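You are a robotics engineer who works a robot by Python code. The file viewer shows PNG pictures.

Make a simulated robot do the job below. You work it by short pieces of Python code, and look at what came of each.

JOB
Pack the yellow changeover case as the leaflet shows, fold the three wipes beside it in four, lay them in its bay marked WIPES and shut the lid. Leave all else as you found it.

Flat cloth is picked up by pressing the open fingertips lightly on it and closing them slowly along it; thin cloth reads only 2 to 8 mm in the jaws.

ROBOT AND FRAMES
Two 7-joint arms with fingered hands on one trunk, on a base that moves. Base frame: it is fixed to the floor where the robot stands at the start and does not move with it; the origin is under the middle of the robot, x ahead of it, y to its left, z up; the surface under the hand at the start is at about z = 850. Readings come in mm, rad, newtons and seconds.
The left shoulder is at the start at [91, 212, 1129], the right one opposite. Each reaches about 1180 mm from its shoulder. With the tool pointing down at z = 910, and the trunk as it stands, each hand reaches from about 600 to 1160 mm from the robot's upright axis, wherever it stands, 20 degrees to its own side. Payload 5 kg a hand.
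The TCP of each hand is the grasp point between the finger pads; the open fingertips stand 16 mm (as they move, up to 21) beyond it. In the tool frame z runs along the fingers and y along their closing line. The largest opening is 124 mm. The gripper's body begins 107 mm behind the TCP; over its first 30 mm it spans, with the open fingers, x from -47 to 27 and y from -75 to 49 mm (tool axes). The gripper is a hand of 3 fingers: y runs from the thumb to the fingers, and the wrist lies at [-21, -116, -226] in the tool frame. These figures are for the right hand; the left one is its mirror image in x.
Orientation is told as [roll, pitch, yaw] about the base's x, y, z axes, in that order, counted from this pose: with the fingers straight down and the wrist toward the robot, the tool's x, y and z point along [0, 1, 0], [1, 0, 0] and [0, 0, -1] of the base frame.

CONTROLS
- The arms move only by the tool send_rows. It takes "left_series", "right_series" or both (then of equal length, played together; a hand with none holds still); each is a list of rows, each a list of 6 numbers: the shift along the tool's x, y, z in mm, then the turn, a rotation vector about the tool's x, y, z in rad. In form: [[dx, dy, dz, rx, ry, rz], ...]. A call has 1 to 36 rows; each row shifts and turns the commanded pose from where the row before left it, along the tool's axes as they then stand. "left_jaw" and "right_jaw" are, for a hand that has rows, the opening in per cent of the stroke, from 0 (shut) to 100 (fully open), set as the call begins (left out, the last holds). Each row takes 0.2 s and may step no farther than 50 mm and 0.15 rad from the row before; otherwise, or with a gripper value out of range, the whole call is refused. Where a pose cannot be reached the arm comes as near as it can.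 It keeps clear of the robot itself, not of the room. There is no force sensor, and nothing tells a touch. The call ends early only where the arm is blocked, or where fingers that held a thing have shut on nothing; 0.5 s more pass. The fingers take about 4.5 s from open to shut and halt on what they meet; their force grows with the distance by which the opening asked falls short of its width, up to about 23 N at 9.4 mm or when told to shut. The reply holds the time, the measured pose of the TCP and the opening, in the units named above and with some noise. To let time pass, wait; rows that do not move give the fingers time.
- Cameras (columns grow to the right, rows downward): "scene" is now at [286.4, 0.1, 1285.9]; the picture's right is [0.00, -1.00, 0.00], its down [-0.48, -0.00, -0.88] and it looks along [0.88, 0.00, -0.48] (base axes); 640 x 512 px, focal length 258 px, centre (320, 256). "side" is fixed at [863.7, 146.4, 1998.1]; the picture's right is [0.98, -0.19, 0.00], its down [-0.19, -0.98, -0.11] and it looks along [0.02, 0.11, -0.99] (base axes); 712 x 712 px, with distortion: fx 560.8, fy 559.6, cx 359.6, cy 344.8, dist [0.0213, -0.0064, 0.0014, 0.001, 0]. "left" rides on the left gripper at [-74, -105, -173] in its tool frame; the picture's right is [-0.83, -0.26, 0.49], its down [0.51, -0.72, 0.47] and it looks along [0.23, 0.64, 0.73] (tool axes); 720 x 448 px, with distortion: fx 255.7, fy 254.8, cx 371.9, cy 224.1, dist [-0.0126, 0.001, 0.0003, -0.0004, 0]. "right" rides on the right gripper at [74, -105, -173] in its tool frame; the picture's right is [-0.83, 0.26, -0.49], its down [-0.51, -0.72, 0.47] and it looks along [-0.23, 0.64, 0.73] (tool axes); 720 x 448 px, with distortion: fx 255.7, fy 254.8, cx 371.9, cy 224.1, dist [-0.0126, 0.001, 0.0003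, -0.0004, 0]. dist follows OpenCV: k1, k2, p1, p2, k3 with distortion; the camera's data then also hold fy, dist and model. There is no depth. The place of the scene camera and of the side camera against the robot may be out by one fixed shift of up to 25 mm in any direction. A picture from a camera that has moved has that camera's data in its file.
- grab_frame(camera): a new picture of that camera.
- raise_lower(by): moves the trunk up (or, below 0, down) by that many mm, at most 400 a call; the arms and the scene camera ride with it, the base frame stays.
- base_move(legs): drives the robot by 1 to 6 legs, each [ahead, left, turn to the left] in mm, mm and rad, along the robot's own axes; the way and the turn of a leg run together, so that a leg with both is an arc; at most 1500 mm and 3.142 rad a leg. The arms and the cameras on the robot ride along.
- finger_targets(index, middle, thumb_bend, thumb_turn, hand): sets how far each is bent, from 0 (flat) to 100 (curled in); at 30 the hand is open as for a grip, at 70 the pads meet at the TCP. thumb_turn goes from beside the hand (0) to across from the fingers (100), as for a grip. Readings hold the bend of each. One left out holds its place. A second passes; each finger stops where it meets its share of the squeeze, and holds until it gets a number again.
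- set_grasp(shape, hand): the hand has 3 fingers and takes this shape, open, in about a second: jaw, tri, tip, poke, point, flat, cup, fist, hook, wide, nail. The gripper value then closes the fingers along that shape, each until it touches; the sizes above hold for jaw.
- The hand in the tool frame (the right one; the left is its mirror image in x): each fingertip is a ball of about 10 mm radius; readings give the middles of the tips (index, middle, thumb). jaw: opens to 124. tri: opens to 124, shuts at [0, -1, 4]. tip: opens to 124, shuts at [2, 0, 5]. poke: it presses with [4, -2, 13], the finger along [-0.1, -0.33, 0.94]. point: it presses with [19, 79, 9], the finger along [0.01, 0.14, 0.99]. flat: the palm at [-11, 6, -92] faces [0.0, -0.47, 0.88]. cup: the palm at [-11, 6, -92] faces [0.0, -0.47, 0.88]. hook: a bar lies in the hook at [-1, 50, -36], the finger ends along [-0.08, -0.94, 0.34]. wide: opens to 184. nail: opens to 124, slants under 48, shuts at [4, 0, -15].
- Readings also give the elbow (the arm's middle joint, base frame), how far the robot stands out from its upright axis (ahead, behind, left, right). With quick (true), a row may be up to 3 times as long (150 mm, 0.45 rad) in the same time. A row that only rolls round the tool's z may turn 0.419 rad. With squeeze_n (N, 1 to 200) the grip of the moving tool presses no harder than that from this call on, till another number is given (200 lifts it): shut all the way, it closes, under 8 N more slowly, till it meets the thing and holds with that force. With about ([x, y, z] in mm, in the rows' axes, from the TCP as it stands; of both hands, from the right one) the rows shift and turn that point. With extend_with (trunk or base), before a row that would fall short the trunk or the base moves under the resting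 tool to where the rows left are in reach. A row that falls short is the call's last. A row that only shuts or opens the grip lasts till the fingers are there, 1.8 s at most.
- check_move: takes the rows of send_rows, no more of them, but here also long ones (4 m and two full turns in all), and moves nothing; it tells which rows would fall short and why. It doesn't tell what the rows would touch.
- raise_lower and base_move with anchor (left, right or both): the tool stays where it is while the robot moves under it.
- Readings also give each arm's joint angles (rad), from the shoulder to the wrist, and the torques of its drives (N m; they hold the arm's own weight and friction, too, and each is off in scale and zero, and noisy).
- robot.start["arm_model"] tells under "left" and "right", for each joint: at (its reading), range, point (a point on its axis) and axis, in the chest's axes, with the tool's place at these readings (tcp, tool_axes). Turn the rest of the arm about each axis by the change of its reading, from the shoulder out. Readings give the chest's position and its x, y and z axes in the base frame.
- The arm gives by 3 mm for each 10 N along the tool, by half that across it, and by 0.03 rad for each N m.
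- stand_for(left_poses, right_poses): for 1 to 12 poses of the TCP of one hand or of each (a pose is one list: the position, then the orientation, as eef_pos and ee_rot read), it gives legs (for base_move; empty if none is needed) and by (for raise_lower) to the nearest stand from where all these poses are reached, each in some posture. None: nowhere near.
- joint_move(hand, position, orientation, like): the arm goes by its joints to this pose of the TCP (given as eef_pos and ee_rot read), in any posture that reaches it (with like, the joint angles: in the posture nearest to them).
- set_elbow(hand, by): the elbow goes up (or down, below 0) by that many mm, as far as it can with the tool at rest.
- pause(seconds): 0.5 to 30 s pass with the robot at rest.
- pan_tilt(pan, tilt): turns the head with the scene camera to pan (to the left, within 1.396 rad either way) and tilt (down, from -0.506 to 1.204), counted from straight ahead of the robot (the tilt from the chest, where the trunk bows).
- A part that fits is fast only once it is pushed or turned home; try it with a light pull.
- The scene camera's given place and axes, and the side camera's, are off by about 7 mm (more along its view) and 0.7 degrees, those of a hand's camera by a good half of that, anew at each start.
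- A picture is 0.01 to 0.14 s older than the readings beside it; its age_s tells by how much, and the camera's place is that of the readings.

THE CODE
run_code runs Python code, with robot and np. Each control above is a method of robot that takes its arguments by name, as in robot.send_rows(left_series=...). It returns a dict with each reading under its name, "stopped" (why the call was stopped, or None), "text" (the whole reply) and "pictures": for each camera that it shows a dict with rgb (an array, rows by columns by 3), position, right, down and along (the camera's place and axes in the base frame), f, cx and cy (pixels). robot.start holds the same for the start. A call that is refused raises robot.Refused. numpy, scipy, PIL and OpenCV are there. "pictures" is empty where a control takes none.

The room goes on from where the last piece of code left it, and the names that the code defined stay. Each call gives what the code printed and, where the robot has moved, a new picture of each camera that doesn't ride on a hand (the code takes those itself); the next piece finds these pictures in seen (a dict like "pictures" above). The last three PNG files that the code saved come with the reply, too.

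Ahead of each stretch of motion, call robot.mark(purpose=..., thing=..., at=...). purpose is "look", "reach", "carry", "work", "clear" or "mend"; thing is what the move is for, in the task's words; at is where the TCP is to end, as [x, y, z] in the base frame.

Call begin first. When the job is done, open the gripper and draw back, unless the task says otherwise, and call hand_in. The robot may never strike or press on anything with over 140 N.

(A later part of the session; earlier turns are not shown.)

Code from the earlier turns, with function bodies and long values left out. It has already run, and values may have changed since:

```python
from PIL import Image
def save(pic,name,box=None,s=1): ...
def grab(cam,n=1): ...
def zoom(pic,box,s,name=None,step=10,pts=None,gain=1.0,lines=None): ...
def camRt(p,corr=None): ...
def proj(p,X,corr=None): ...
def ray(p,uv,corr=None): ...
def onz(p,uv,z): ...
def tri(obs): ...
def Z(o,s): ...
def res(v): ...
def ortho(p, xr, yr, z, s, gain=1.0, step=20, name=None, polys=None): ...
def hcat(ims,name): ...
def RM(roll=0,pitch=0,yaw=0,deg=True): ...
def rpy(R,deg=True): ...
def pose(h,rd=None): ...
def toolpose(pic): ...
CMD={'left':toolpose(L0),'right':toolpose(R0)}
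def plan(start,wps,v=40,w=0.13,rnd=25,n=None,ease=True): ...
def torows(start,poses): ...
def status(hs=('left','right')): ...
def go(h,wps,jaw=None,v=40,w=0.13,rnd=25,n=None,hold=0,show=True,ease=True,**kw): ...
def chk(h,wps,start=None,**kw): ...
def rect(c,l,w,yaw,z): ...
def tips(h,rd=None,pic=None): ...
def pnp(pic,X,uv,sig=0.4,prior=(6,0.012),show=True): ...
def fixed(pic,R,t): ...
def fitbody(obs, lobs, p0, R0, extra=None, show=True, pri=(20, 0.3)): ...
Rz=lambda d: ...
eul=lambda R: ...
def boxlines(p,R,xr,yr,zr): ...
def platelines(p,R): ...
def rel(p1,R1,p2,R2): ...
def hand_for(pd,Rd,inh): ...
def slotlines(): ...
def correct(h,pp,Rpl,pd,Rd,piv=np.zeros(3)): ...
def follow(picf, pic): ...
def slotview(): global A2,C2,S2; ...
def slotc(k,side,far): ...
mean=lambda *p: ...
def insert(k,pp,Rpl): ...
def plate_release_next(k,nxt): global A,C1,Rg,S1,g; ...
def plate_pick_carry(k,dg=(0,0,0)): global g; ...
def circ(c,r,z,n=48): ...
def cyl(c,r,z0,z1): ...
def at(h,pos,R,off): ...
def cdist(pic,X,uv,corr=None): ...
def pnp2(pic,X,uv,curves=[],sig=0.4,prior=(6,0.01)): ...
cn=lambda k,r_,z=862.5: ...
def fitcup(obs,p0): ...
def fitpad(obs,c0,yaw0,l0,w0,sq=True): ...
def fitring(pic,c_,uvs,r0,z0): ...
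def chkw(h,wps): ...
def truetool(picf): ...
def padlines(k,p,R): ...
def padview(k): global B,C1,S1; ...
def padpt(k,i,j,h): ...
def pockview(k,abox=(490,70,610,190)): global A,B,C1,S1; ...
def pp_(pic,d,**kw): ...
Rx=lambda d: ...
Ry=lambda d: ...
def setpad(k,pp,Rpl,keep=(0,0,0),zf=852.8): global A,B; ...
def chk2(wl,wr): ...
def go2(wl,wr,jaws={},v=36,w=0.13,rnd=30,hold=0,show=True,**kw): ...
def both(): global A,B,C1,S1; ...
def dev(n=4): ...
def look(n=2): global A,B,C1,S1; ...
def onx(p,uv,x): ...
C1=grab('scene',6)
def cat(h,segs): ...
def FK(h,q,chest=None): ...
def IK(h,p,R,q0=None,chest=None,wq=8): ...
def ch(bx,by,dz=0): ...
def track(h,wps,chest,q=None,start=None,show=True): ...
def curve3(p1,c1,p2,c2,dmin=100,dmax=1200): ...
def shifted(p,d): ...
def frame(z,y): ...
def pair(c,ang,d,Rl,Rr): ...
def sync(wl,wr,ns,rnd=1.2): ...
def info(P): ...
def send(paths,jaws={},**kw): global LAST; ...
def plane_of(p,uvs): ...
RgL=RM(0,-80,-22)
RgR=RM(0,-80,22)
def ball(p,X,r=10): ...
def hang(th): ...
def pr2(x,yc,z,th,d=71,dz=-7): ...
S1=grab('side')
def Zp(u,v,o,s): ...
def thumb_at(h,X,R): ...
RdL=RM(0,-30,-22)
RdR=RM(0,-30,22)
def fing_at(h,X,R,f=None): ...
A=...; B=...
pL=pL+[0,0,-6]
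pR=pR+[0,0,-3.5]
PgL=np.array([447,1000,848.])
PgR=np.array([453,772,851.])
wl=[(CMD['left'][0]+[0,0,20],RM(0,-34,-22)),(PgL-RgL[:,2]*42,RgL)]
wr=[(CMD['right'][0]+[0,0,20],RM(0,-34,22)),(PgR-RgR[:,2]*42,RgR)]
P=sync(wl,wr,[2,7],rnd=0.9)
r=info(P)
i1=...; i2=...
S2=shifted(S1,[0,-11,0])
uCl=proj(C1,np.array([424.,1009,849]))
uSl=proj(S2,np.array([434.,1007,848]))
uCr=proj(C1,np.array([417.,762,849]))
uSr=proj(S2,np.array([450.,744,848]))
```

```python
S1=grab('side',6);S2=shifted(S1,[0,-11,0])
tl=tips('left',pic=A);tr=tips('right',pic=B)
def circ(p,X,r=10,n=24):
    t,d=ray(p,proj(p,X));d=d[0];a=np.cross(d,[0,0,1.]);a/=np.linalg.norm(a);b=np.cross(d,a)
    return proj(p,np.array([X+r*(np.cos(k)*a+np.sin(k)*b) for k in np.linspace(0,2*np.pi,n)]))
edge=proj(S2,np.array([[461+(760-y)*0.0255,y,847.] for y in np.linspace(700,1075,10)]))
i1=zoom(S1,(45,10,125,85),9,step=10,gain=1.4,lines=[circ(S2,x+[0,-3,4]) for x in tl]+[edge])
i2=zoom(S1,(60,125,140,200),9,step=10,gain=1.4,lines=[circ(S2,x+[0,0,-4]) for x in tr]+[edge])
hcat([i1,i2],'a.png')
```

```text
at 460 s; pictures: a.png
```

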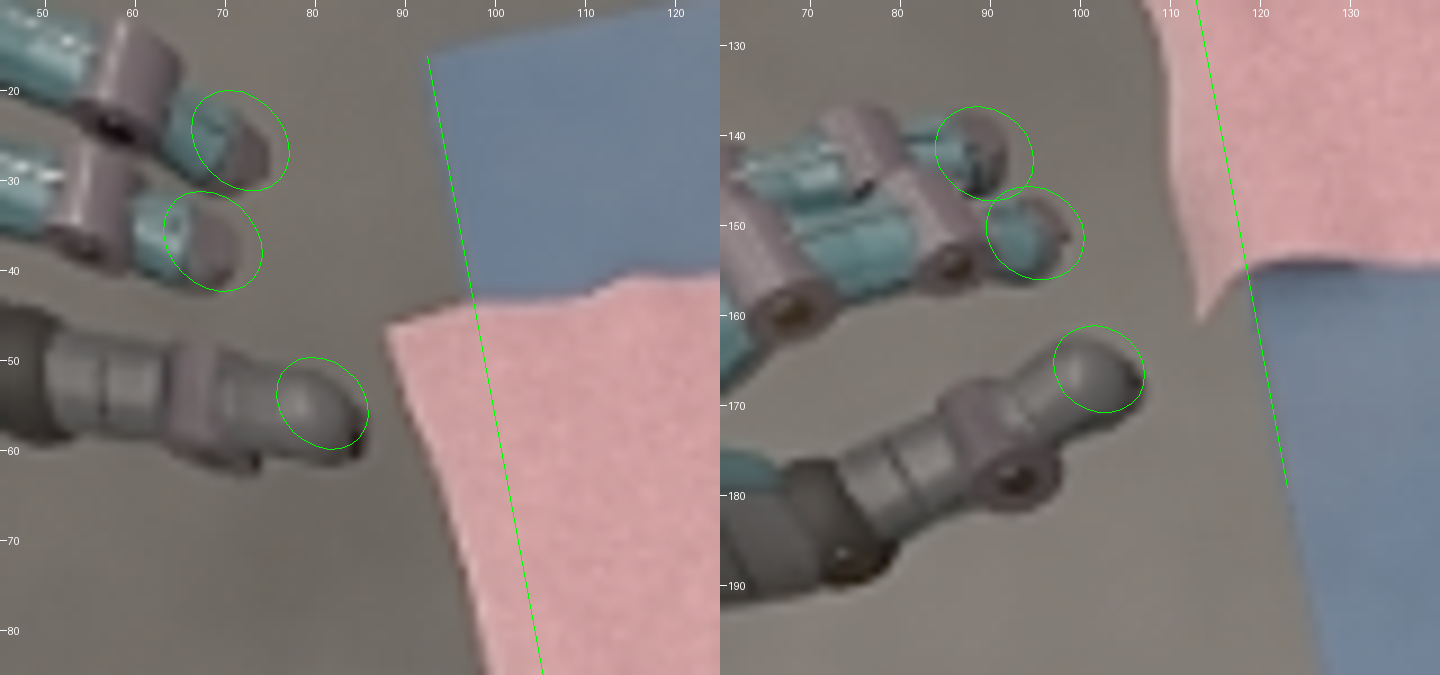

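```python
robot.mark(purpose='reach',thing='pink wipe, near corners',at=[445,886,852])
P=sync([([449,997,846],RgL)],[([455.5,775,850],RgR)],[3],rnd=0.8)
send(P)
A=grab('left');B=grab('right');print(toolpose(A)[0],toolpose(B)[0])
i1=zoom(A,(320,220,500,360),4,step=20,gain=1.4);i2=zoom(B,(240,220,420,360),4,step=20,gain=1.4);hcat([i1,i2],'a.png')
L=cat('left',[(None,2),([([445.5,997,846],RgL)],4),([([443,997,848],RgL)],4),(None,3)])
Rr_=cat('right',[(None,2),([([451.5,775,851],RgR)],4),([([449,775,856],RgR)],4),(None,3)])
send({'left':L,'right':Rr_},{'left':0,'right':0});status();print(dev(2))
look(2)
i1=zoom(A,(320,220,500,360),4,step=20,gain=1.4);i2=zoom(B,(240,220,420,360),4,step=20,gain=1.4);hcat([i1,i2],'b.png')
i1=zoom(S1,(60,10,140,85),9,step=10,gain=1.4);i2=zoom(S1,(70,115,150,190),9,step=10,gain=1.4);hcat([i1,i2],'c.png')
```

```text
[449.25 995.84 845.31] [456.36 773.75 849.93]
left pos [446.1 995.6 846.5] rpy [  1.89 -80.21 -23.84] cmd [443. 997. 848.] [  0. -80. -22.] open 0.0 tips [[-7.9, -10.0, 0.1], [16.1, 9.9, 7.8], [-0.8, -23.0, 4.9]] elbow [-196.0, 1160.8, 657.9]
right pos [452.9 774.1 852.6] rpy [ -0.69 -80.21  22.92] cmd [449. 775. 856.] [  0. -80.  22.] open 0.0 tips [[8.3, -8.5, 0.9], [-16.9, 9.8, 6.0], [-0.6, -22.7, 5.1]] elbow [17.1, 289.0, 871.1]
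t 467.4 stopped None chest [-175.9, 863.8, 1139.6]
{'left': array([ 3.66, -1.84, -2.48]), 'right': array([ 4.43, -1.43, -3.38])}
at 476 s; pictures: scene, side, a.png, b.png, c.png
```

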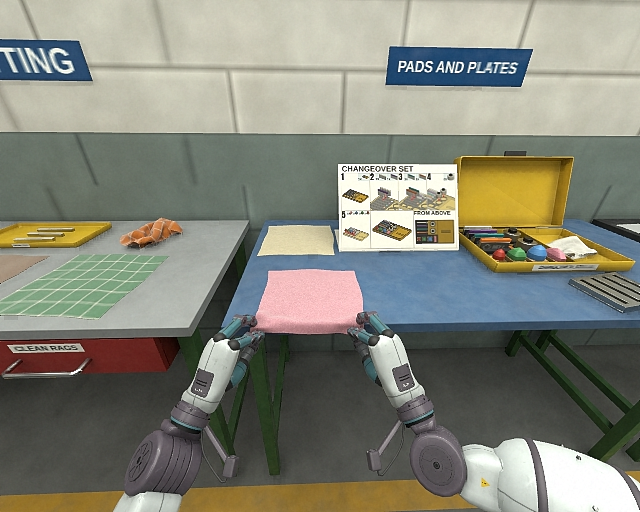

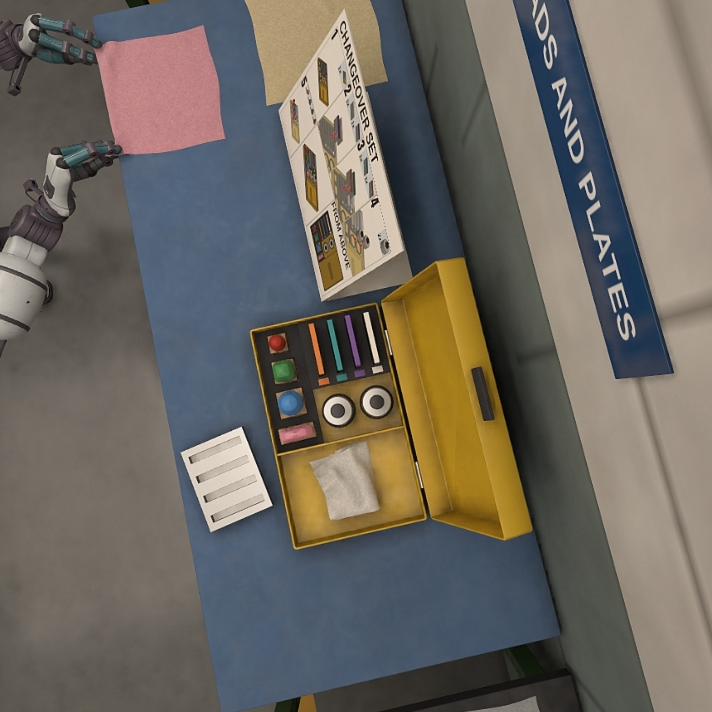

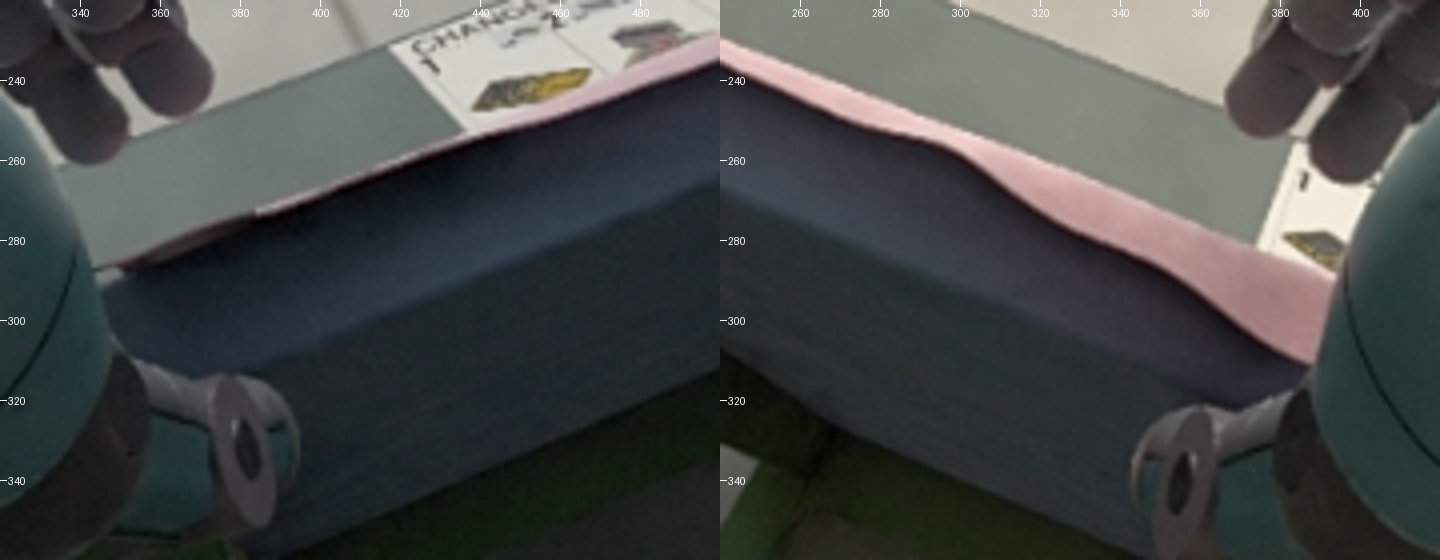

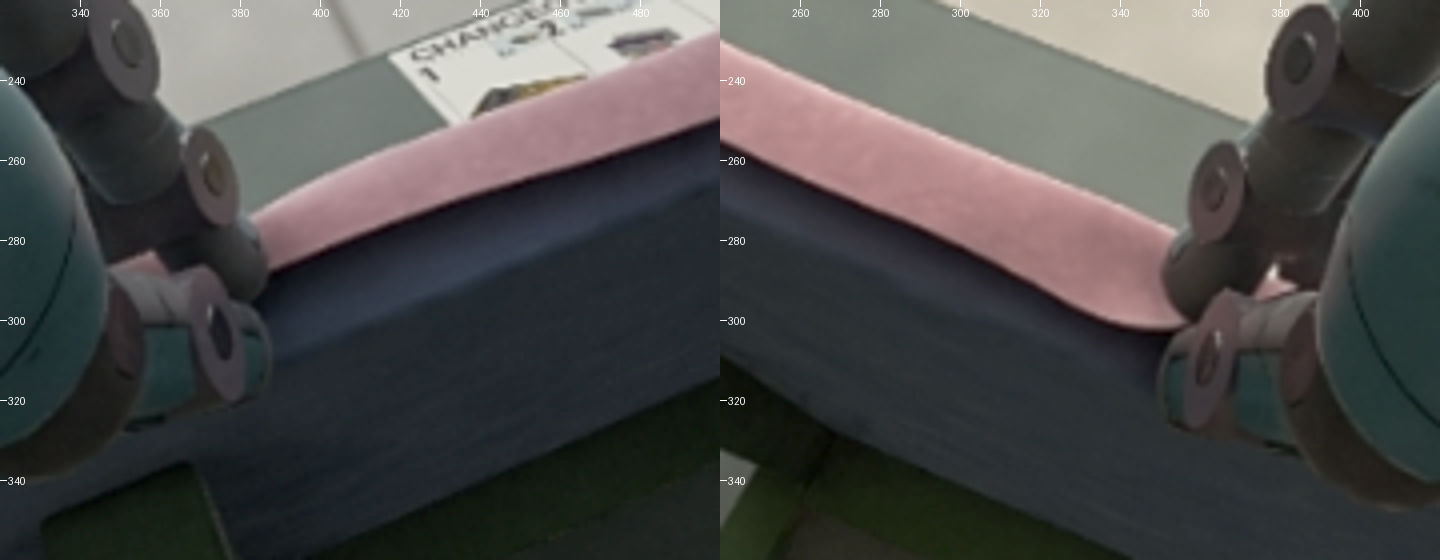

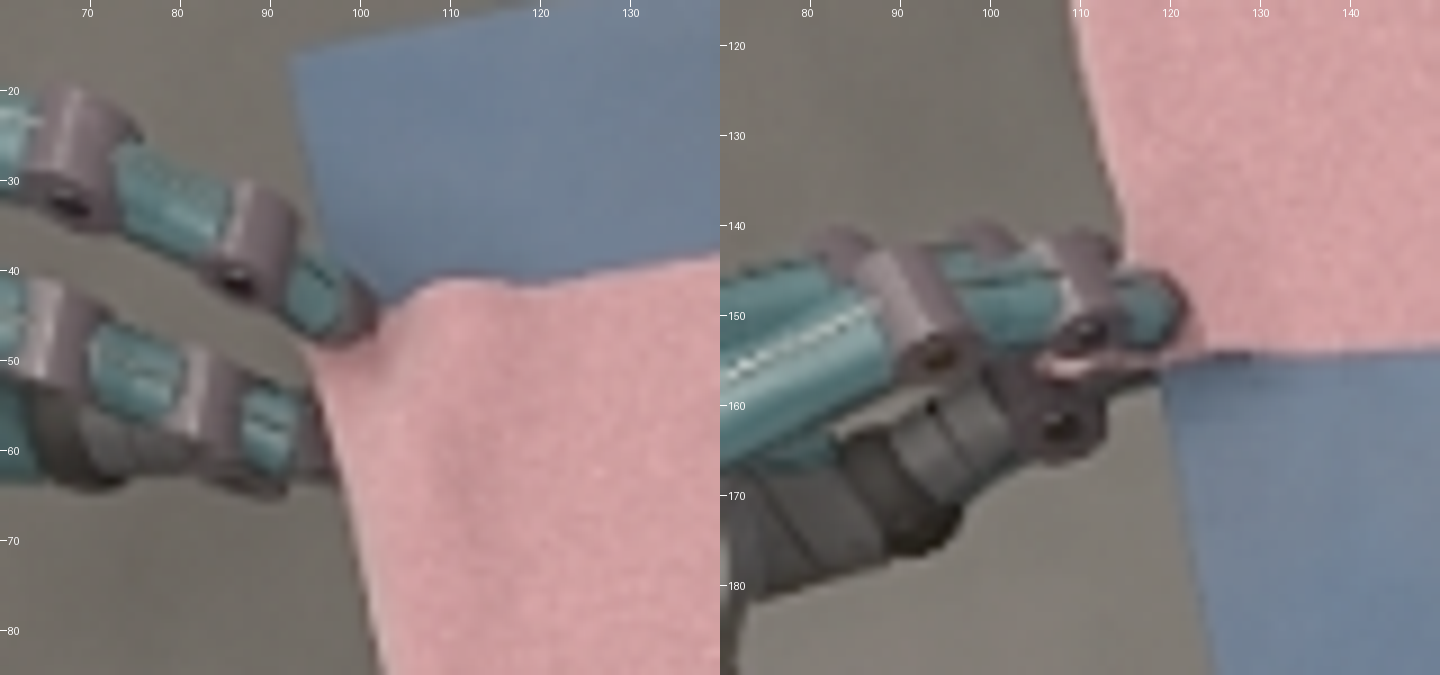

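```python
robot.mark(purpose='work',thing='pink wipe, draw the corners off the table edge',at=[437,886,853])
L=cat('left',[([([434,998,850],RgL)],4),(None,3)])
Rr_=cat('right',[([([439.5,775,857],RgR)],4),(None,3)])
send({'left':L,'right':Rr_},{'left':0,'right':0});status();print(dev(2))
look(2)
i1=zoom(A,(320,220,500,360),4,step=20,gain=1.4);i2=zoom(B,(240,220,420,360),4,step=20,gain=1.4);hcat([i1,i2],'b.png')
i1=zoom(S1,(60,10,140,85),9,step=10,gain=1.4);i2=zoom(S1,(70,115,150,190),9,step=10,gain=1.4);hcat([i1,i2],'c.png')
i1=zoom(B,(70,150,190,240),6,step=20,gain=1.4);i2=zoom(A,(560,150,680,240),6,step=20,gain=1.4);hcat([i1,i2],'a.png')
```

```text
left pos [434.1 997.1 850.7] rpy [  0.29 -79.98 -22.17] cmd [434. 998. 850.] [  0. -80. -22.] open 0.0 tips [[-7.9, -4.5, 2.1], [14.9, -1.3, 3.4], [3.5, -12.8, 2.2]] elbow [-206.0, 1167.2, 660.1]
right pos [439.4 774.7 857.3] rpy [ -0.74 -80.1   23.03] cmd [439.5 775.  857. ] [  0. -80.  22.] open 0.0 tips [[8.0, -1.0, 3.7], [-16.2, 5.0, 5.8], [-3.5, -11.8, 2.4]] elbow [11.0, 285.0, 873.0]
t 478.3 stopped None chest [-177.6, 864.4, 1139.9]
{'left': array([ 0.75, -1.38, -0.38]), 'right': array([ 0.54, -0.65,  0.31])}
at 479 s; pictures: scene, side, b.png, c.png, a.png
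```

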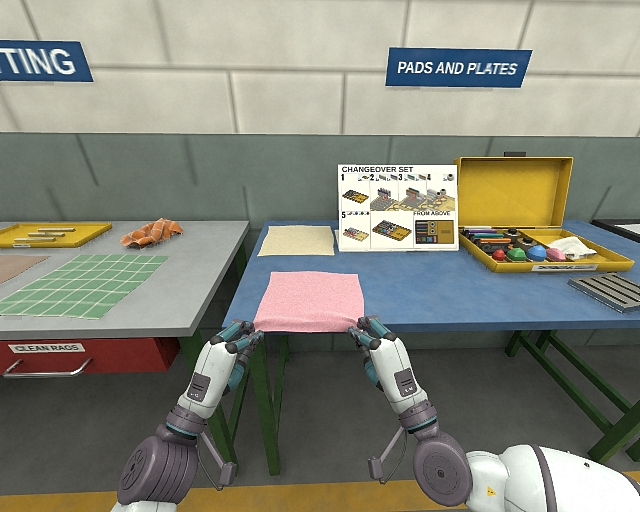

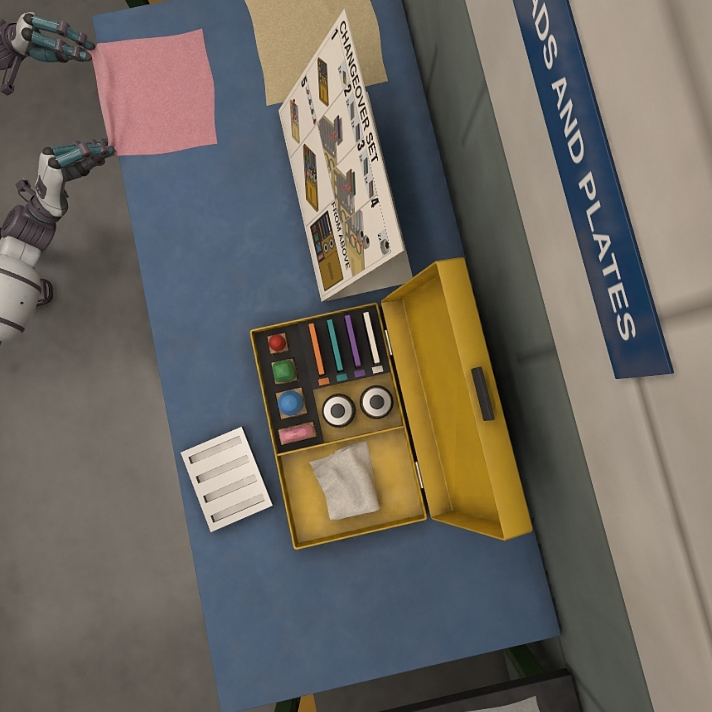

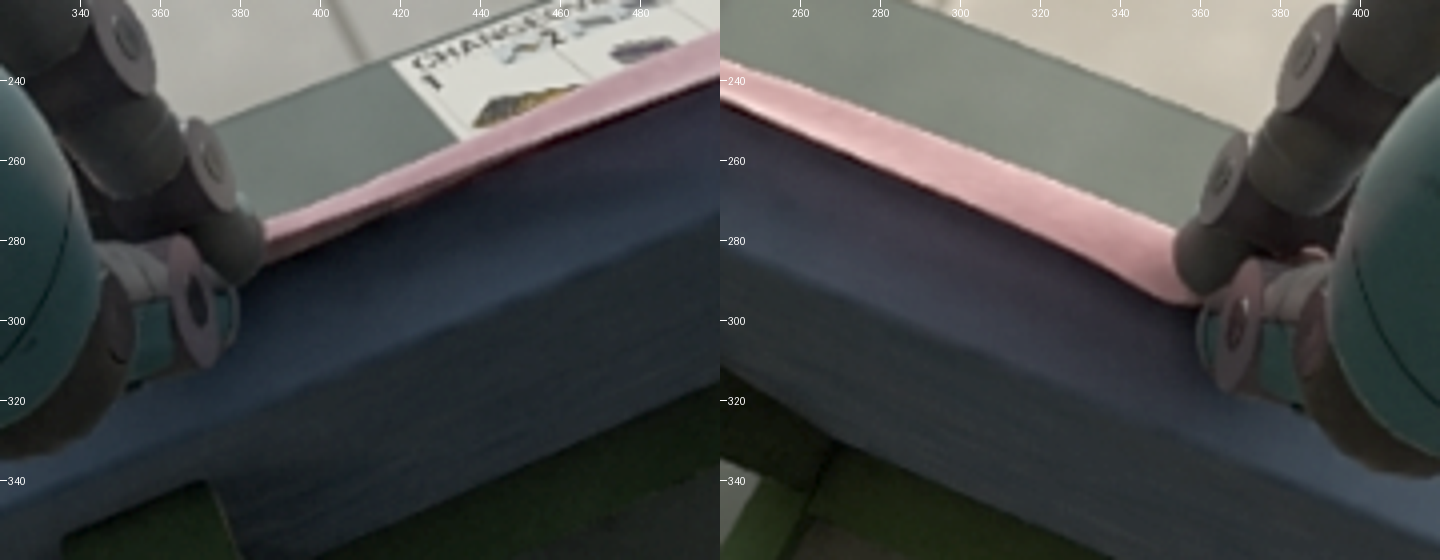

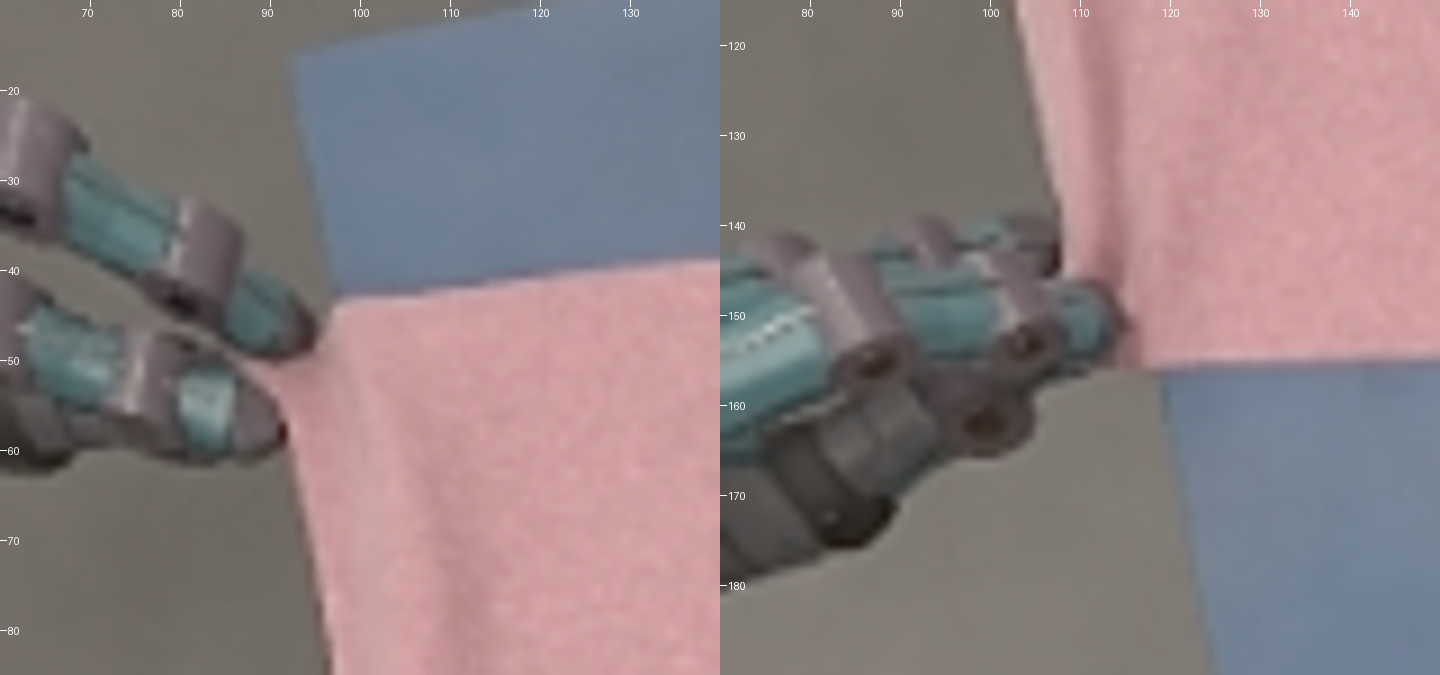

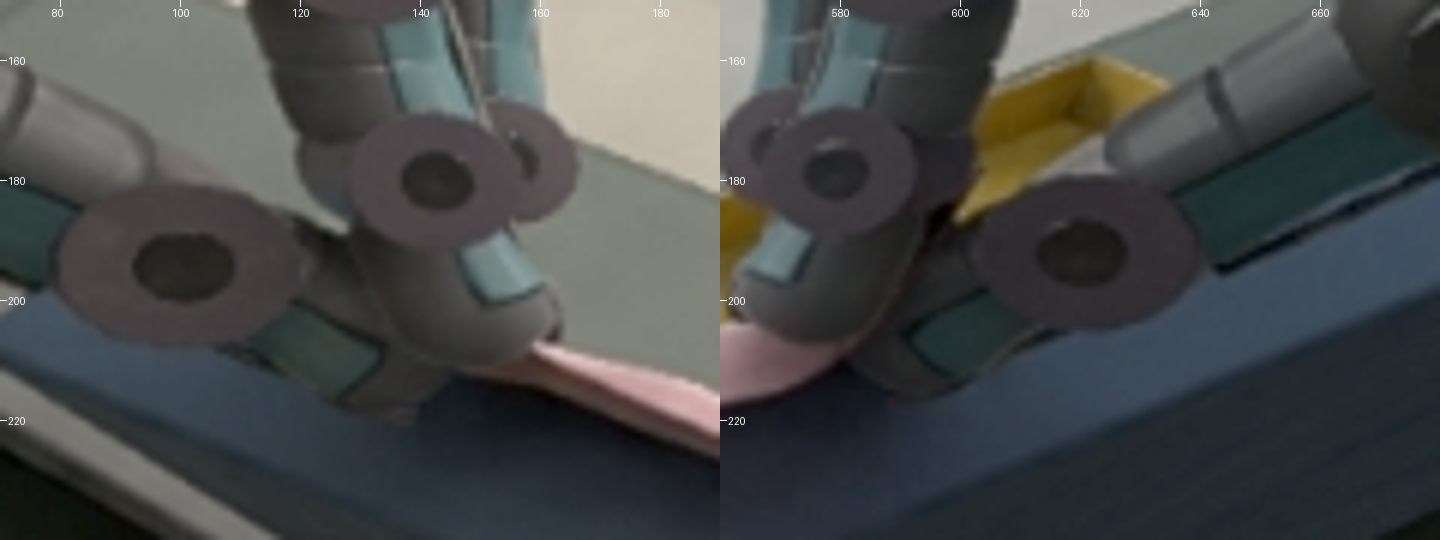

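```python
def pair(cx,cy,z,ang,d=222,dz=-6):
    u=np.array([np.sin(np.radians(ang)),np.cos(np.radians(ang)),0]); c=np.array([cx,cy,z],float)
    return c+u*d/2+[0,0,dz],c-u*d/2
hl,hr=hang(8); W1=(([437,998,893],hl),([441,775,899],hr))
hl,hr=hang(45);W2=(([505,995,1030],hl),([507,773,1036],hr))
a,b=pair(555,872,1135,3); W3=((a,RM(-20,-8,-8)),(b,RM(22,-8,2)))
a,b=pair(562,822,1140,45);W4=((a,RM(-15,0,-48)),(b,RM(24,5,-36)))
a,b=pair(562,768,1135,90);W5=((a,RM(-10,0,-88)),(b,RM(25,10,-70)))
a,b=pair(562,768,1098,90);W6=((a,RM(-10,0,-88)),(b,RM(25,10,-70)))
a,b=pair(562,895,972,90);W7=((a,RM(-10,0,-88)),(b,RM(25,8,-70)))
a,b=pair(562,785,876,90);W8=((a,RM(-10,22,-88)),(b,RM(25,25,-68)))
Ws=[W1,W2,W3,W4,W5,W6,W7,W8]
track('left',[w[0] for w in Ws],None);track('right',[w[1] for w in Ws],None)
P=sync([w[0] for w in Ws[:5]],[w[1] for w in Ws[:5]],[3,6,6,7,7]);r=info(P)
r=robot.check_move(left_series=torows(CMD['left'],[(np.array(w[0][0],float),w[0][1]) for w in Ws]),right_series=torows(CMD['right'],[(np.array(w[1][0],float),w[1][1]) for w in Ws]));print(r['text'][:700])
```

```text
left [437 998 893] err 0.0 q [0.51, 0.49, -0.21, 2.24, -0.61, -0.15, 1.11] elbow [-162. 1295.  702.] wrist [ 212. 1108.  849.]
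left [ 505  995 1030] err 0.0 q [1.33, 0.85, -0.55, 2.26, 0.53, -1.07, 0.96] elbow [  86. 1421.  903.] wrist [ 299. 1105. 1130.]
left [ 561.  983. 1129.] err 0.0 q [1.8, 0.65, -0.62, 1.82, 1.07, -1.54, 0.79] elbow [ 220. 1347. 1016.] wrist [ 433. 1099. 1315.]
left [ 640.  900. 1134.] err 0.0 q [2.02, 0.33, -0.69, 1.15, 1.38, -1.63, -0.05] elbow [ 300. 1206. 1091.] wrist [ 622. 1039. 1346.]
left [ 673.  768. 1129.] err 9.6 q [2.35, -0.15, -0.73, 0.16, 1.46, -1.74, -1.04] elbow [ 296.  979. 1241.] wrist [ 717.  889. 1346.]
left [ 673.  768. 1092.] err 3.4 q [2.31, -0.15, -0.73, 0.16, 1.45, -1.72, -1.07] elbow [ 300.  978. 1223.] wrist [ 725.  887. 1310.]
left [673. 895. 966.] err 22.6 q [2.2, -0.04, -0.79, 0.08, 1.47, -1.74, -1.29] elbow [ 316. 1030. 1169.] wrist [ 758. 1009. 1183.]
left [673. 785. 870.] err 5.8 q [2.11, -0.22, -0.99, 0.16, 1.28, -1.62, -1.08] elbow [ 300.  940. 1122.] wrist [ 725.  815. 1116.]
right [441 775 899] err 0.0 q [1.24, 0.99, -1.22, 2.24, -1.15, -0.89, 2.0] elbow [ 20. 270. 904.] wrist [216. 664. 855.]
right [ 507  773 1036] err 0.0 q [1.9, 1.0, -1.25, 2.25, 0.41, -0.96, 1.44] elbow [ 115.  267. 1065.] wrist [ 301.  662. 1136.]
right [ 549.  761. 1135.] err 0.0 q [2.19, 0.85, -1.19, 1.88, 1.23, -1.23, 1.12] elbow [ 177.  314. 1150.] wrist [ 410.  652. 1318.]
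right [ 484.  744. 1140.] err 0.0 q [2.29, 0.81, -1.22, 2.03, 1.19, -1.72, 1.89] elbow [ 187.  328. 1185.] wrist [ 339.  711. 1347.]
right [ 451.  768. 1135.] err 0.0 q [2.49, 0.67, -1.45, 2.03, 1.35, -1.96, 2.64] elbow [ 212.  382. 1259.] wrist [ 316.  804. 1347.]
right [ 451.  768. 1098.] err 0.0 q [2.45, 0.68, -1.47, 2.07, 1.31, -1.93, 2.67] elbow [ 215.  378. 1241.] wrist [ 316.  804. 1310.]
right [451. 895. 972.] err 0.0 q [2.31, 0.4, -1.6, 2.0, 1.16, -1.91, 2.9] elbow [ 287.  496. 1191.] wrist [ 313.  938. 1181.]
right [451. 785. 876.] err 0.0 q [2.13, 0.78, -1.59, 2.13, 1.1, -1.55, 2.77] elbow [ 202.  341. 1115.] wrist [ 336.  763. 1102.]
left 32 max step 25.5 mm 0.108 rad
right 32 max step 25.3 mm 0.108 rad
dist [223, 223, 223, 223, 222, 222, 222, 222, 222, 222, 222, 222, 221, 221, 221, 221, 217, 212, 208, 207, 208, 211, 215, 216, 211, 207, 205, 206, 209, 215, 220, 222]
left hand would fall short: row 31, 32 (row 31: the arm is stretched; short by 9.0 mm and 0.052 rad; no clear posture reaches the last pose from here; it does with the base 100.0 mm ahead and 0.0 to the left; it does with the tool turned by [0.017, -0.524, 0.0] rad about the base axes; with extend_with the robot looks for a place from which the rows are in reach)
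left hand would fall short: row 5, 6, 8 (row 5: the arm is stretched; short by 13.0 mm and 0.07 rad; the last pose is in reach with the trunk moved by -50.0 mm; with extend_with the robot looks for a place from which the rows are in reach)
left fingertips at the last pose, as now bent (base frame): [[665.0, 788.0, 871.0], [687.0, 788.0, 866.0], [675.0, 798.0, 873.0]]
right fingertips at the last pose, as now bent (base frame): [[459.0, 789.0, 876.0], [440.0, 781.0, 863.0], [444.0, 796.0, 877.0]]
at 479 s; pictures: scene, side
```

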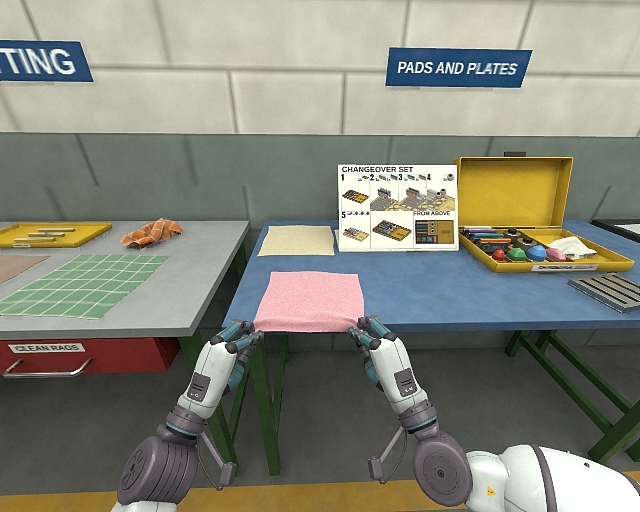

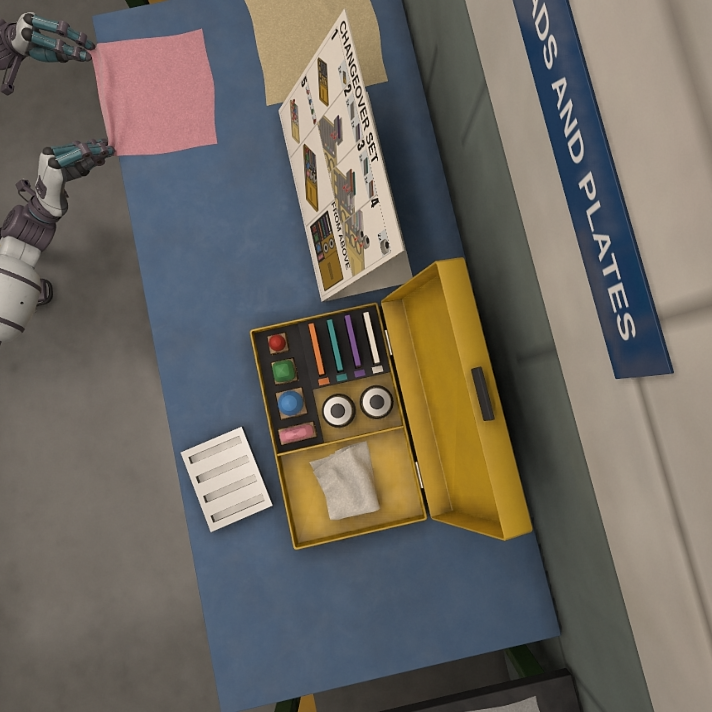

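```python
robot.mark(purpose='work',thing='pink wipe, first fold',at=[506,884,1033])
P=sync([W1[0],W2[0]],[W1[1],W2[1]],[4,7]);r=info(P)
if 'every row' in r['text']:
    send(P);status()
    look(1)
    hcat([Image.fromarray(A['rgb']),Image.fromarray(B['rgb'])],'a.png')
    i1=zoom(A,(320,220,500,360),4,step=20,gain=1.4);i2=zoom(B,(240,220,420,360),4,step=20,gain=1.4);hcat([i1,i2],'b.png')
```

```text
left 14 max step 21.8 mm 0.092 rad
right 14 max step 21.7 mm 0.092 rad
dist [223, 223, 223, 223, 223, 223, 222, 222, 222, 222, 222, 222, 222, 222]
every row is in reach
left pos [ 504.6  994.7 1031.1] rpy [-19.19 -35.7   -4.7 ] cmd [ 505.  995. 1030.] [-19.02 -35.63  -4.59] open 0.0 tips [[-7.9, -4.5, 2.1], [14.6, 0.3, 3.4], [3.3, -12.3, 1.9]] elbow [84.0, 1443.0, 938.8]
right pos [ 507.6  772.9 1036.3] rpy [ 19.19 -35.81   4.3 ] cmd [ 507.  773. 1036.] [ 19.02 -35.63   4.59] open 0.0 tips [[11.1, -1.4, 2.9], [-16.3, 3.9, 6.2], [-1.5, -11.2, 3.3]] elbow [116.1, 268.1, 1053.9]
t 482.6 stopped None chest [-177.5, 864.5, 1139.4]
at 486 s; pictures: scene, side, a.png, b.png
```

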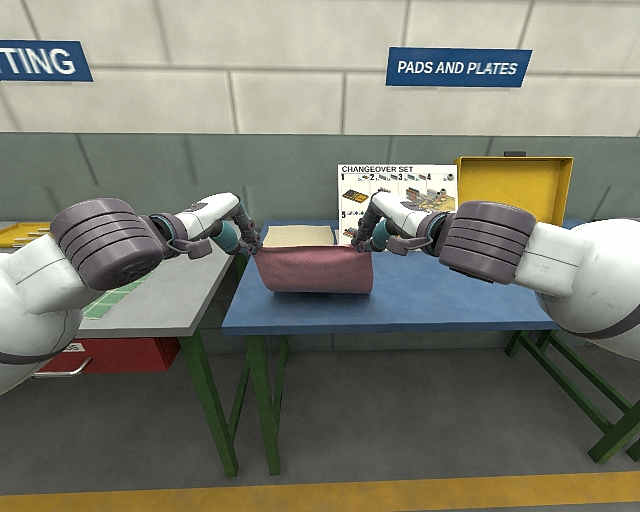

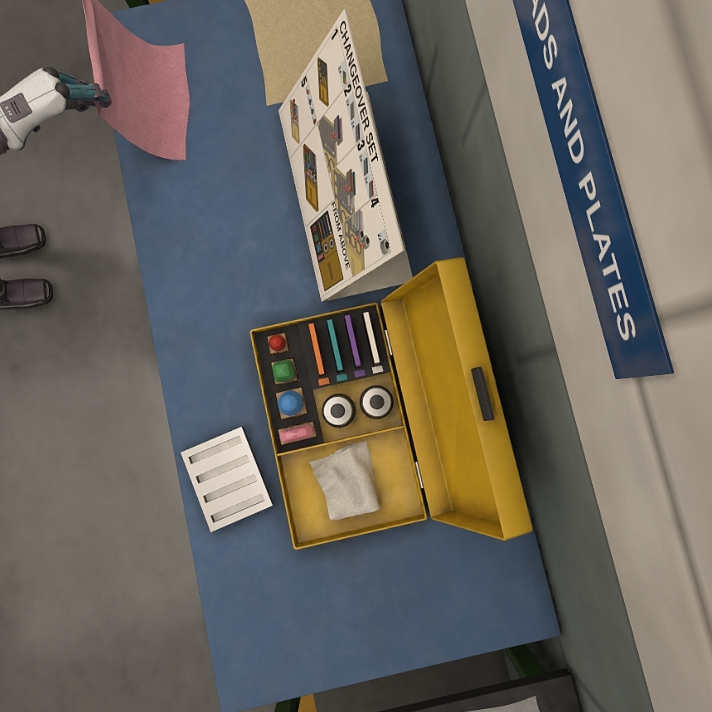

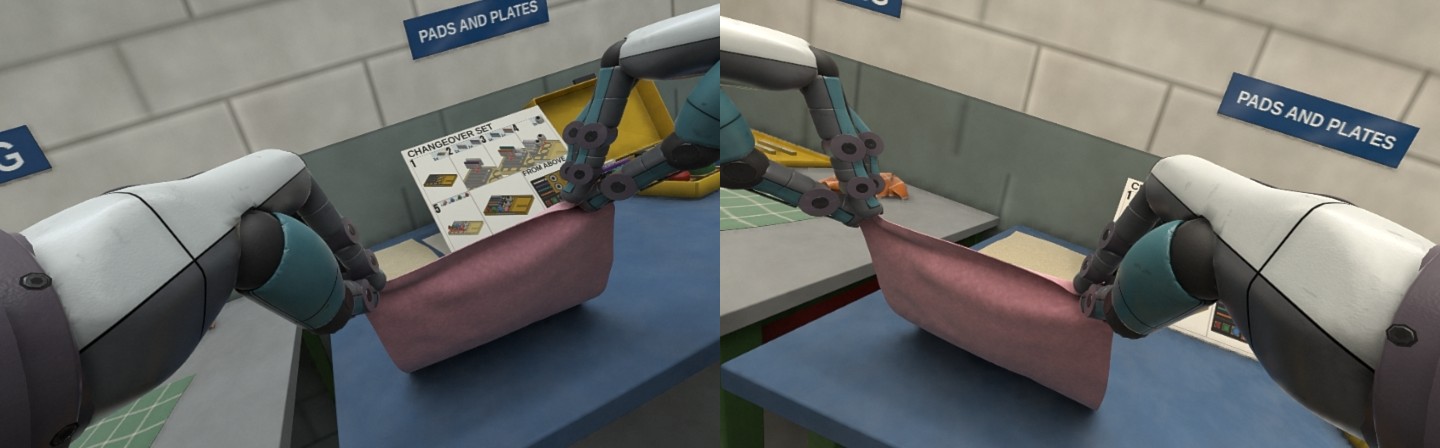

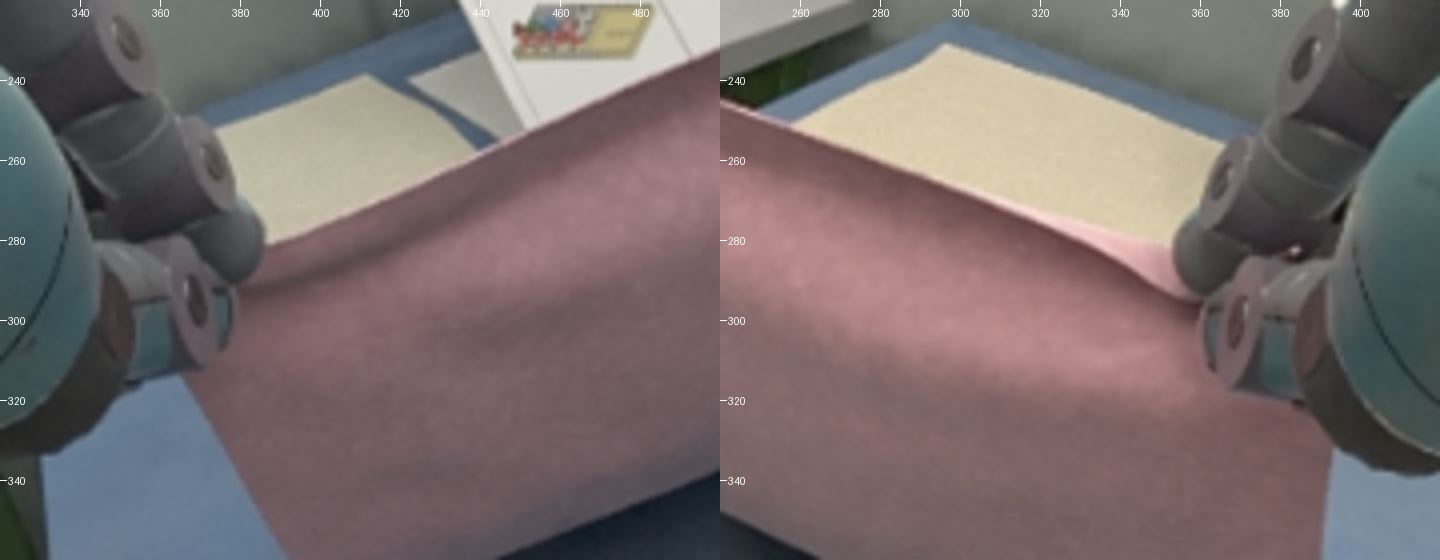

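```python
def rotW(cx,cy,z,ang,d=219):
    a,b=pair(cx,cy,z,ang,d); t=ang/90.
    return (a,RM(-20+22*t,-8+8*t,-8-76*t)),(b,RM(22+3*t,-8+18*t,2-72*t))
Ws=[rotW(556,872,1135,2),rotW(560,848,1142,24),rotW(561,822,1142,46),rotW(561,795,1140,68),rotW(561,768,1132,90)]
P=sync([w[0] for w in Ws],[w[1] for w in Ws],[6,4,4,4,5]);r=info(P)
robot.mark(purpose='work',thing='pink wipe, first fold',at=[561,768,1130])
if 'every row' in r['text']:
    send(P);status()
    look(2);S2=shifted(S1,[0,-11,0])
    hcat([Image.fromarray(A['rgb']),Image.fromarray(B['rgb'])],'a.png')
    i1=zoom(C1,(300,150,440,350),4,step=20);i2=zoom(S1,(20,20,240,220),4,step=20);hcat([i1,i2],'c.png')
```

```text
left 26 max step 19.0 mm 0.084 rad
right 26 max step 18.2 mm 0.082 rad
dist [221, 221, 221, 220, 220, 219, 218, 216, 215, 215, 216, 216, 215, 215, 216, 216, 215, 215, 216, 216, 215, 215, 215, 216, 218, 219]
every row is in reach
left pos [ 669.9  767.6 1126.1] rpy [  2.01   0.   -84.  ] cmd [ 670.5  768.  1126. ] [  2.   0. -84.] open 0.0 tips [[-8.4, -4.4, 2.1], [14.6, 0.3, 3.4], [3.5, -11.9, 2.0]] elbow [318.0, 1075.0, 1164.9]
right pos [ 452.2  767.5 1131.9] rpy [ 24.98  10.08 -69.96] cmd [ 451.5  768.  1132. ] [ 25.  10. -70.] open 0.0 tips [[10.5, 0.5, 3.6], [-15.8, 3.5, 4.6], [-1.1, -9.4, 3.1]] elbow [200.0, 380.1, 1285.1]
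t 496.5 stopped None chest [-177.6, 864.3, 1139.9]
at 500 s; pictures: scene, side, a.png, c.png
```

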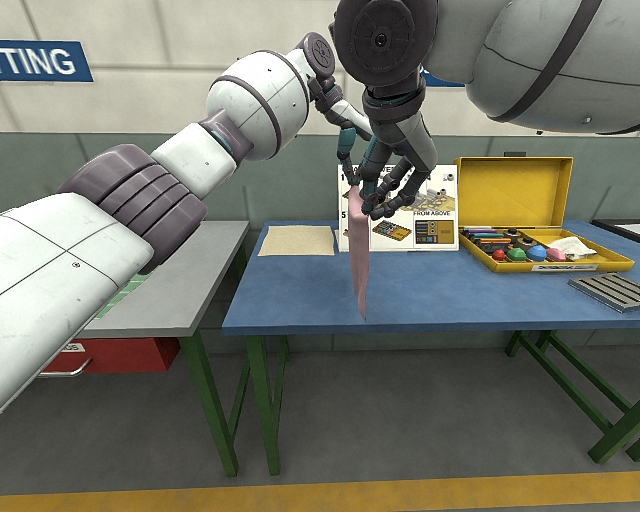

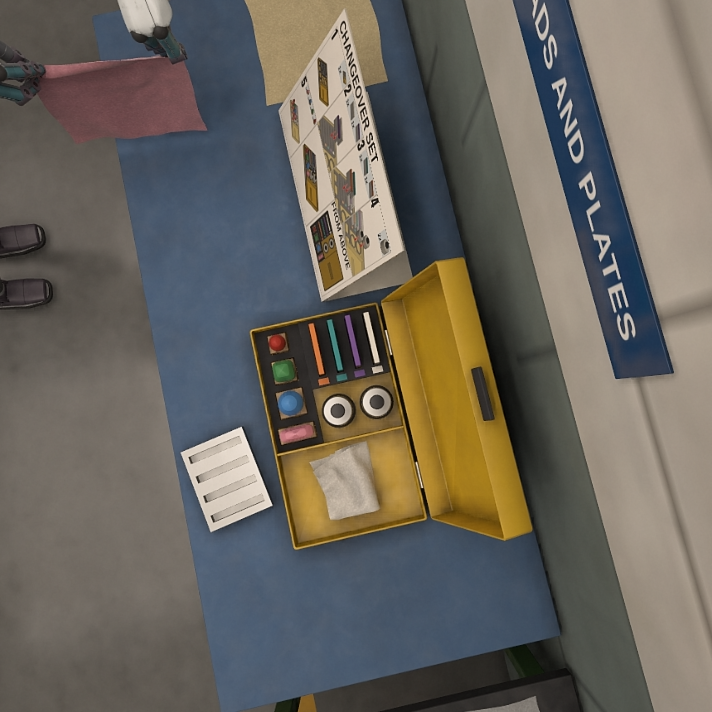

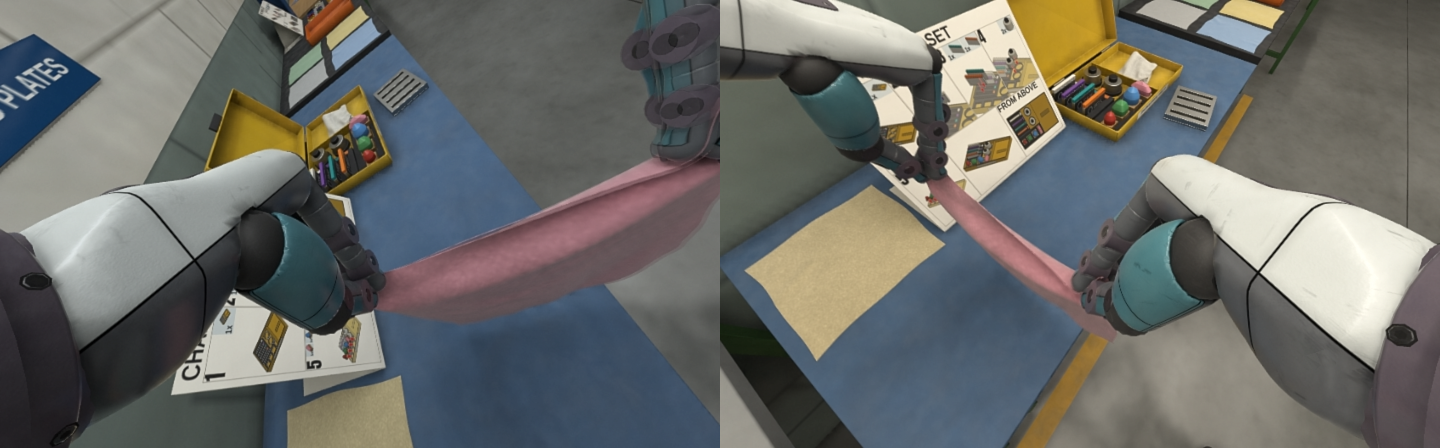

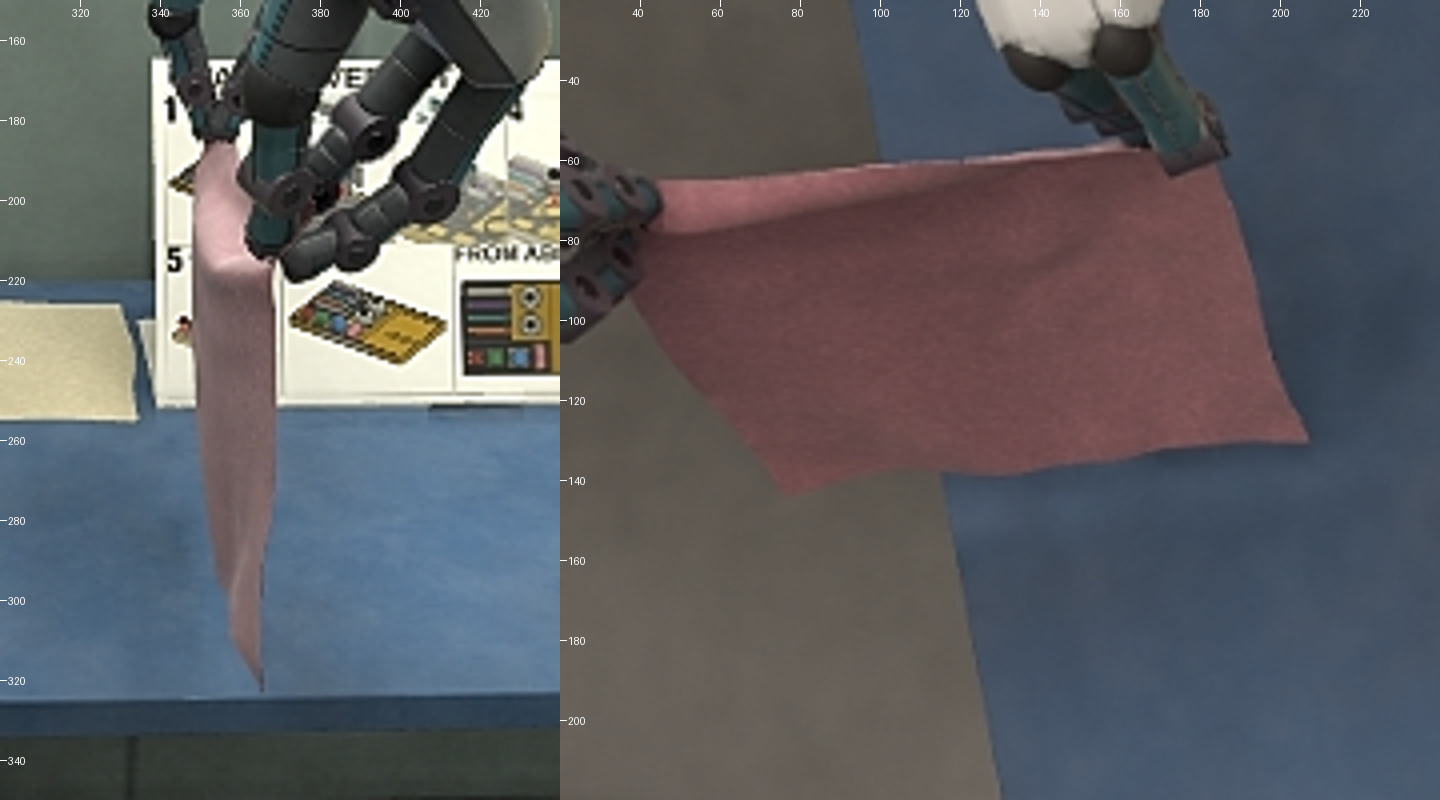

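```python
print('near',tri([(S2,(75.5,143.5)),(C1,(365.5,323))]),tri([(S2,(75.5,143.5)),(B,(397,343))]))
Xf=tri([(S2,(207,130.5)),(A,(465,324))]);print('far',Xf,proj(C1,Xf),proj(A,Xf),proj(B,Xf))
for z in (865,875,885): print(z,onz(S2,(75.5,143.5),z),onz(S2,(207,130.5),z),onz(S2,(135,138),z),proj(C1,onz(S2,(207,130.5),z)),proj(A,onz(S2,(207,130.5),z)))
print(tips('left',pic=A),tips('right',pic=B))
hcat([zoom(A,(360,240,560,360),3.5,step=20,gain=1.3),zoom(B,(200,170,420,360),3,step=20,gain=1.3)],'a.png')
```

```text
near [401.08 764.34 905.14] [402.9  758.26 912.72]
far [657.41 767.31 859.85] [349.81 272.8 ] [465.46 323.56] [281.53 265.78]
865 [383.58 785.92 865.  ] [656.7  763.65 865.  ] [506.54 775.13 865.  ] [351.2  271.46] [464.14 320.51]
875 [387.78 780.21 875.  ] [658.47 758.13 875.  ] [509.65 769.51 875.  ] [353.25 268.24] [459.99 316.21]
885 [391.97 774.49 885.  ] [660.25 752.61 885.  ] [512.76 763.89 885.  ] [355.32 265.  ] [455.77 311.83]
[[ 662.42  772.12 1123.01]
 [ 685.82  769.91 1122.44]
 [ 673.45  780.85 1123.52]] [[ 462.05  771.61 1132.55]
 [ 440.33  762.77 1120.24]
 [ 448.34  777.8  1129.97]]
at 500 s; pictures: a.png
```

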